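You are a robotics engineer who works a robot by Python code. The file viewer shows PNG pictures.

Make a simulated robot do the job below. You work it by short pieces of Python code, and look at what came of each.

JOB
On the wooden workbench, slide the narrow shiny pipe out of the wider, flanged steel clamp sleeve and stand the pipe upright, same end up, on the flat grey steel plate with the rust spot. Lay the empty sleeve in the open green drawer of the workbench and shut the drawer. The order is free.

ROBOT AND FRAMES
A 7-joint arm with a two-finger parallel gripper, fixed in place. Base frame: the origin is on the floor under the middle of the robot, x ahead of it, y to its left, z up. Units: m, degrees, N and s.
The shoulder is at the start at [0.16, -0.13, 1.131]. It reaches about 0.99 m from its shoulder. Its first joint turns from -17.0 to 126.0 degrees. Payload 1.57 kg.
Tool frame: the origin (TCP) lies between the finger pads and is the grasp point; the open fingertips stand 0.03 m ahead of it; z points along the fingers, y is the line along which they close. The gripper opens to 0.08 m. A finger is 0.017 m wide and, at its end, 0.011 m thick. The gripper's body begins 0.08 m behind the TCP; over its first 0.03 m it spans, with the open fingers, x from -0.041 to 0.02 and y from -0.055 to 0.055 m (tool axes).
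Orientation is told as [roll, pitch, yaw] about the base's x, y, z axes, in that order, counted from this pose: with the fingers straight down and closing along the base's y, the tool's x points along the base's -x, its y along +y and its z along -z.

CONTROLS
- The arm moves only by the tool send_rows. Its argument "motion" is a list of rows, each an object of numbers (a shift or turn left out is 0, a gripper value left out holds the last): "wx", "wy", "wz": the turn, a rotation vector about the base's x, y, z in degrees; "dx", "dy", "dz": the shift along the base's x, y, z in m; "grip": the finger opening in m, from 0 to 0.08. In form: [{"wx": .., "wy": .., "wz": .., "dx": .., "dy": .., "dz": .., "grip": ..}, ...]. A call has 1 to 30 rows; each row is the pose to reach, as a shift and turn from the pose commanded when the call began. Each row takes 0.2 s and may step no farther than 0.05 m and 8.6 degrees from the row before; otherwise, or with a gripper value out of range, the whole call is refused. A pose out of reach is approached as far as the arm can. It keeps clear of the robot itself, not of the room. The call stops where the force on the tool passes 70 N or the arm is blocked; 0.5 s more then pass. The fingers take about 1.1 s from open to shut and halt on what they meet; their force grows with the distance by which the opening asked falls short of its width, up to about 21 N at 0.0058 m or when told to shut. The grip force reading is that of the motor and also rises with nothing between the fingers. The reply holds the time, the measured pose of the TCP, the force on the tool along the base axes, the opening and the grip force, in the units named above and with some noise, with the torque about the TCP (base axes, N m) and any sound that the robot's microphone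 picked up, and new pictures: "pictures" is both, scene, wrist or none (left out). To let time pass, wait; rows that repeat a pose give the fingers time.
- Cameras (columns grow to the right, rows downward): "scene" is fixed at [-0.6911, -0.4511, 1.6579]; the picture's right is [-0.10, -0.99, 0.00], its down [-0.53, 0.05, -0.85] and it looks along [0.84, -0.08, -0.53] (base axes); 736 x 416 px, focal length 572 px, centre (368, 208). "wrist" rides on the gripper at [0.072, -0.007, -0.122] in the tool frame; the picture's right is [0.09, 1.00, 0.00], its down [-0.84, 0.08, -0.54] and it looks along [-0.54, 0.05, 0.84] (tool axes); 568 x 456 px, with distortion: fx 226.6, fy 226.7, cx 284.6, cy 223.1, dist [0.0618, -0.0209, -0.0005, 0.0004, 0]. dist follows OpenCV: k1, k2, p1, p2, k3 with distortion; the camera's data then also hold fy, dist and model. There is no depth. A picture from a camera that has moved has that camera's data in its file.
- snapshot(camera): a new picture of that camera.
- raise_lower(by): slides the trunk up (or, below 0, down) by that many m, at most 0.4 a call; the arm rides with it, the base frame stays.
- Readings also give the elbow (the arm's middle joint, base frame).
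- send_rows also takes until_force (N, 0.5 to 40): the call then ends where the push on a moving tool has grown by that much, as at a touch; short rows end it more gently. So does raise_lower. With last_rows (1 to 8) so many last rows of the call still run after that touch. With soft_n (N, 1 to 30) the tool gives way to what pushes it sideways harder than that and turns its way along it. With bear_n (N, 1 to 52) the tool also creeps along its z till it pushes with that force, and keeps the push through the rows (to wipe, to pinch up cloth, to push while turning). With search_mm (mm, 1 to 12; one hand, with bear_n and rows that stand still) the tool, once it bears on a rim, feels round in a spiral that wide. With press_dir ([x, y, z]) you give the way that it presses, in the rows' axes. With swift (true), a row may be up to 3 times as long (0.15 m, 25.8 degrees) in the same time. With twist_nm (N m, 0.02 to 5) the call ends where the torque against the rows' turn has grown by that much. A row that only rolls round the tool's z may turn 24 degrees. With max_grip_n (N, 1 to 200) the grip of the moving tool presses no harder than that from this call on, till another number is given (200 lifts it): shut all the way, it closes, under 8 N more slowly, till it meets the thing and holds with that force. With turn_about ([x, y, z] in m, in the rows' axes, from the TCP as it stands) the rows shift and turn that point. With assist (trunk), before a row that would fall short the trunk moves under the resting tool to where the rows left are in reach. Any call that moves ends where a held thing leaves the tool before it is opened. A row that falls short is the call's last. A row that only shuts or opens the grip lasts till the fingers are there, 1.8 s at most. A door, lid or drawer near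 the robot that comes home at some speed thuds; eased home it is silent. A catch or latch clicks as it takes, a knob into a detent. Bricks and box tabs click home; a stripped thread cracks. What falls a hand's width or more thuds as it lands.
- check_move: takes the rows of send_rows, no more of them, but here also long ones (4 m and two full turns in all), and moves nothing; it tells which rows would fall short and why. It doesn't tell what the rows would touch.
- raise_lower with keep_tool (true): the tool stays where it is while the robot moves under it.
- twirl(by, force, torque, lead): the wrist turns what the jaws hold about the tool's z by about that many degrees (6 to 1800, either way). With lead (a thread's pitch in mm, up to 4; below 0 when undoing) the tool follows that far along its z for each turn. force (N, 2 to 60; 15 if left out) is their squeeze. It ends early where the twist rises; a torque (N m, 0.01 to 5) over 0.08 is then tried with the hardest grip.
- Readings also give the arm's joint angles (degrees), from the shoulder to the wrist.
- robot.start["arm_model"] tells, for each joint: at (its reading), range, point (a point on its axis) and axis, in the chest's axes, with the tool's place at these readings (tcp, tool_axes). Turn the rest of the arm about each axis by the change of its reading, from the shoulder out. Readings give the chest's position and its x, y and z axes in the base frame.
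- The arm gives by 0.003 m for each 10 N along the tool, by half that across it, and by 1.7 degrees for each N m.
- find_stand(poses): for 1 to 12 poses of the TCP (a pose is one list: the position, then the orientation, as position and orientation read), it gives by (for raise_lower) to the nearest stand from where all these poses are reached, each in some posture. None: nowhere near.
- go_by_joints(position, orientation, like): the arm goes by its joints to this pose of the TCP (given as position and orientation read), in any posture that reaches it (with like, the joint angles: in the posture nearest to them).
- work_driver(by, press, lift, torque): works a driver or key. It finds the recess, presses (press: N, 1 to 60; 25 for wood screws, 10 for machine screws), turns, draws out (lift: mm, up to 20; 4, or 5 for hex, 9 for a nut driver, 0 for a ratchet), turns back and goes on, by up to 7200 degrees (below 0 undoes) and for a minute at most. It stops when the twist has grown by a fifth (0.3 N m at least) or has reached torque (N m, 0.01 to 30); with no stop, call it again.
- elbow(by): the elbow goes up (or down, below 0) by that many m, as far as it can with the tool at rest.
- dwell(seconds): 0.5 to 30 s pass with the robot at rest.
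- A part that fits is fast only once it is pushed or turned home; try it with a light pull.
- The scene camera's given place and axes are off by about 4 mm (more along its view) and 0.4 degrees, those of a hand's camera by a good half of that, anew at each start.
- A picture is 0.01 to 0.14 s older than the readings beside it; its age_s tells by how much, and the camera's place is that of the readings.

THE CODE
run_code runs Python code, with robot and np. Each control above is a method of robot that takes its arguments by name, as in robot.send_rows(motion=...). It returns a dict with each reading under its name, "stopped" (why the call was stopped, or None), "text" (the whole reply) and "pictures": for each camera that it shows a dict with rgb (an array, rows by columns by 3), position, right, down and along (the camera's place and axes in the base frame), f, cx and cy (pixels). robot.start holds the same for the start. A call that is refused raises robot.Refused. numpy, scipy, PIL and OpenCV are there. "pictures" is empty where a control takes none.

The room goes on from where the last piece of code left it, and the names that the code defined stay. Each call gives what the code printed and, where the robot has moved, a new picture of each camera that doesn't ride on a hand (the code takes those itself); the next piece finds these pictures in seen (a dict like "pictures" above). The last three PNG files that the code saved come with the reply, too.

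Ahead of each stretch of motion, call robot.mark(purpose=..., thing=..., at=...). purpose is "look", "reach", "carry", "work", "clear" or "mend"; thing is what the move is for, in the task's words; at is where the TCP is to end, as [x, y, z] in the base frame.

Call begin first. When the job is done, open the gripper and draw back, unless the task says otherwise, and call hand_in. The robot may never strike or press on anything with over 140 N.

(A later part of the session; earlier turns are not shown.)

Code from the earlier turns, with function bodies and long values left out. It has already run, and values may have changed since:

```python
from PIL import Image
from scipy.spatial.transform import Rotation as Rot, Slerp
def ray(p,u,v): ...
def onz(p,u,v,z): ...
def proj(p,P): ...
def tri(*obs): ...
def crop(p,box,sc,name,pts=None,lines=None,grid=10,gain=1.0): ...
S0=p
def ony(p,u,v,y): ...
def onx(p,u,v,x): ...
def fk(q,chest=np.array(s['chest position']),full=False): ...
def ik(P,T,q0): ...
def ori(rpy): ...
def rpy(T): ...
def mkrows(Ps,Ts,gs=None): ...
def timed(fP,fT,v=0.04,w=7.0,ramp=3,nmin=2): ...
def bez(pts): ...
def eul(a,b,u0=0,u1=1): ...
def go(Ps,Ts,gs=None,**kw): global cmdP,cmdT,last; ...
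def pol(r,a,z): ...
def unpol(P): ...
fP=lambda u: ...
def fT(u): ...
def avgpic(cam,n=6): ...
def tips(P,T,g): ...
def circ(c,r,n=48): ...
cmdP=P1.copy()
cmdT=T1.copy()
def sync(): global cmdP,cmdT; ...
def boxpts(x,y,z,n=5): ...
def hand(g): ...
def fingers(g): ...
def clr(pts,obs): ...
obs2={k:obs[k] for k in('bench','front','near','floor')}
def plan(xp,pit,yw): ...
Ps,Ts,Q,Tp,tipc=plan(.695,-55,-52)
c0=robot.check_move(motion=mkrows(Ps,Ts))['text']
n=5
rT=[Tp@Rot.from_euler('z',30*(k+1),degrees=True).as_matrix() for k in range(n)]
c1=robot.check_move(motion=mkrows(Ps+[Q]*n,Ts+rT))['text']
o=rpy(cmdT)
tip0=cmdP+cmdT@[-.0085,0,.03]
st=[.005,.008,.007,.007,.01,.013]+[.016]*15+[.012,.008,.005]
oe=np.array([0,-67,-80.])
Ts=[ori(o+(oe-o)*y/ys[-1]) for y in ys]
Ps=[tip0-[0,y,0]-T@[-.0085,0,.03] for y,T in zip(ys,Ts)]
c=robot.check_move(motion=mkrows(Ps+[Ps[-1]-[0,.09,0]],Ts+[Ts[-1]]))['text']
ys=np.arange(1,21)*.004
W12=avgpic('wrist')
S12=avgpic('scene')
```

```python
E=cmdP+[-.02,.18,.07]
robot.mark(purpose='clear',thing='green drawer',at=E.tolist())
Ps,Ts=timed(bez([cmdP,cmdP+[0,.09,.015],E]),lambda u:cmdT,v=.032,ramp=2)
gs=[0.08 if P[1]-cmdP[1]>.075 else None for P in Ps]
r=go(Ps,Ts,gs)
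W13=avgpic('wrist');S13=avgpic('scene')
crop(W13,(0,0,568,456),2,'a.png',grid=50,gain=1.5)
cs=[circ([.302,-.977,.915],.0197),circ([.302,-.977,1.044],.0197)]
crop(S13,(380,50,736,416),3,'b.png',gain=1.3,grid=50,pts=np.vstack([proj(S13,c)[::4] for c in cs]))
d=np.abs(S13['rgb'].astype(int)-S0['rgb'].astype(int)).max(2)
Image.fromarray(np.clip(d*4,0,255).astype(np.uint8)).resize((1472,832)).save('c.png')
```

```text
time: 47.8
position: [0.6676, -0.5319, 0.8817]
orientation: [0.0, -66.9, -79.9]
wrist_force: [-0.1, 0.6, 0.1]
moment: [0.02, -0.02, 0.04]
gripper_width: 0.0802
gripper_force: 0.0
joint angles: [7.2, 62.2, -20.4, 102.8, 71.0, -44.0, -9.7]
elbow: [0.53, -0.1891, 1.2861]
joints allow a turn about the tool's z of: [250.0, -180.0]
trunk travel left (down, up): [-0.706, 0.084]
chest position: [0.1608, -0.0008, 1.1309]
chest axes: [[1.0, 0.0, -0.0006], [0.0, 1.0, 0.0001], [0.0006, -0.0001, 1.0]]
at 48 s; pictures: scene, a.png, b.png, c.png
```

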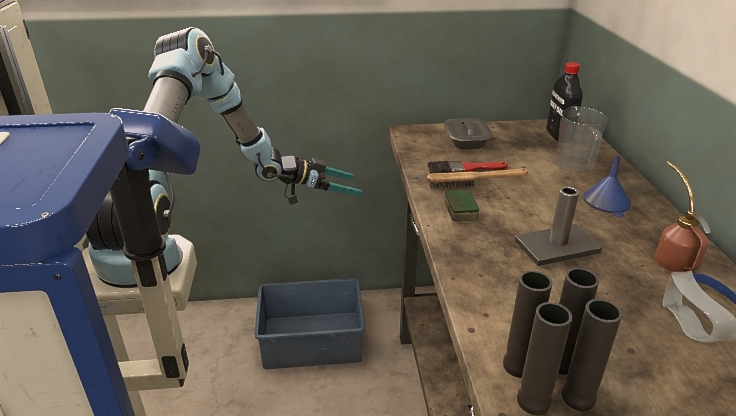

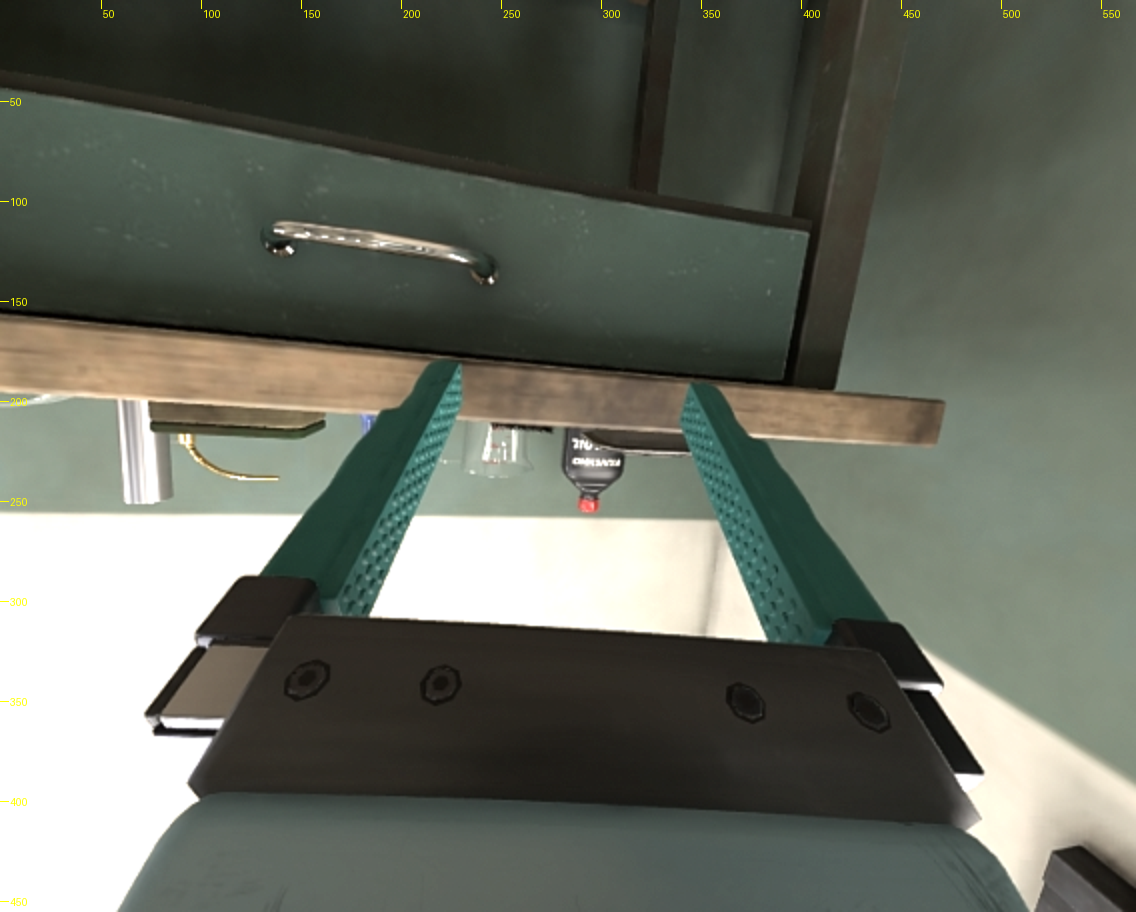

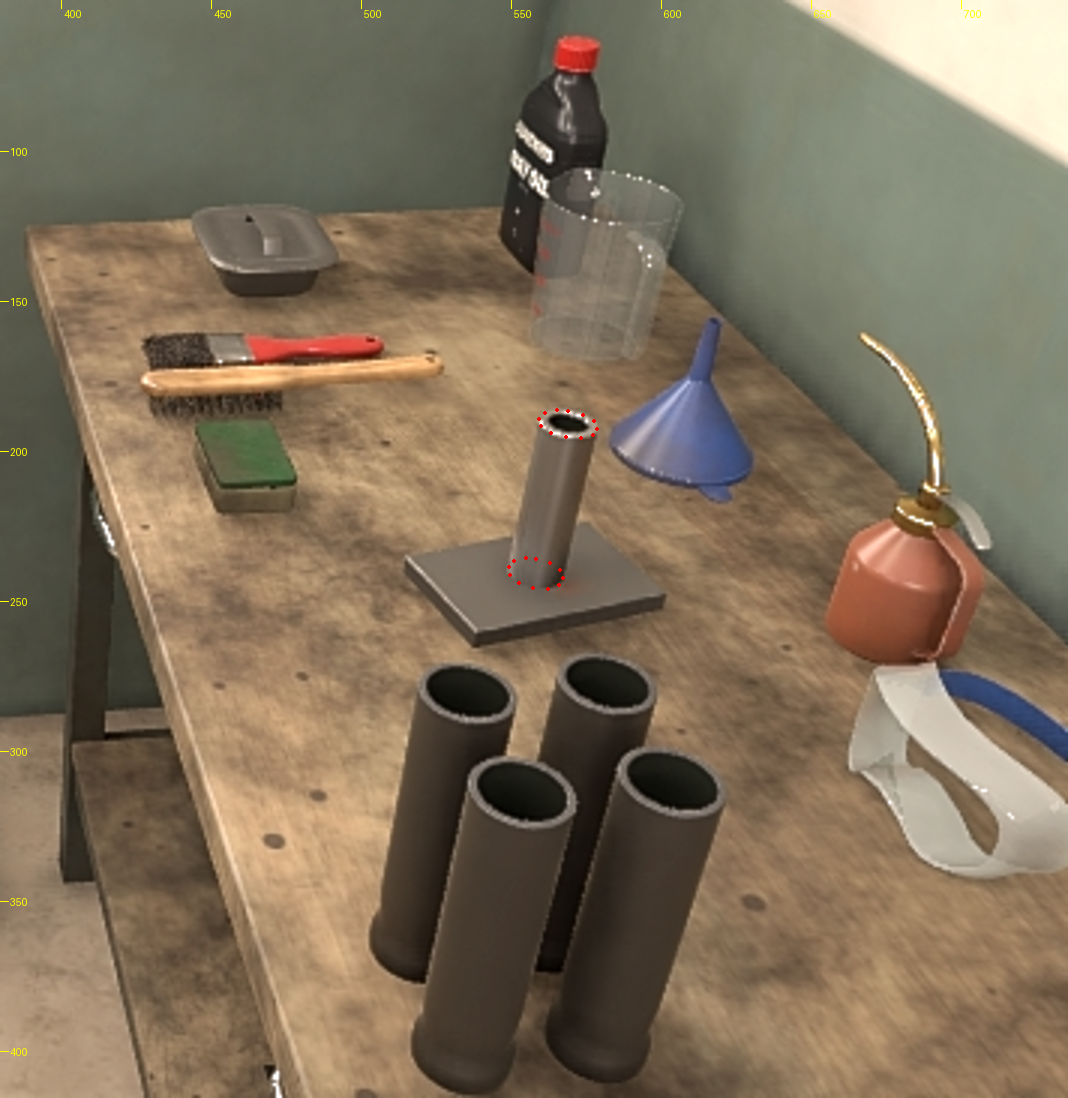

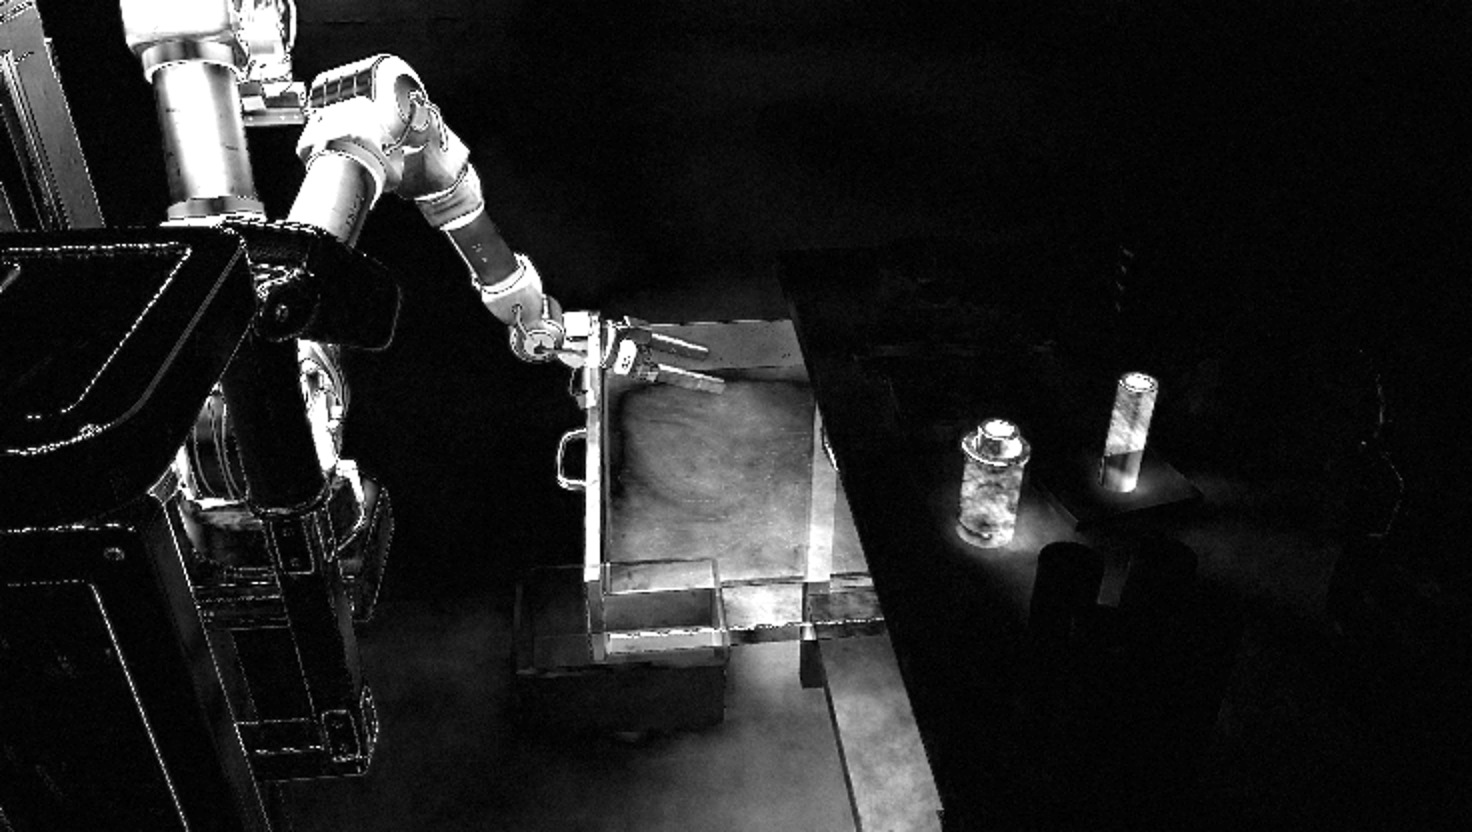

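Request:
hand_in()

```text
Handed in.
```

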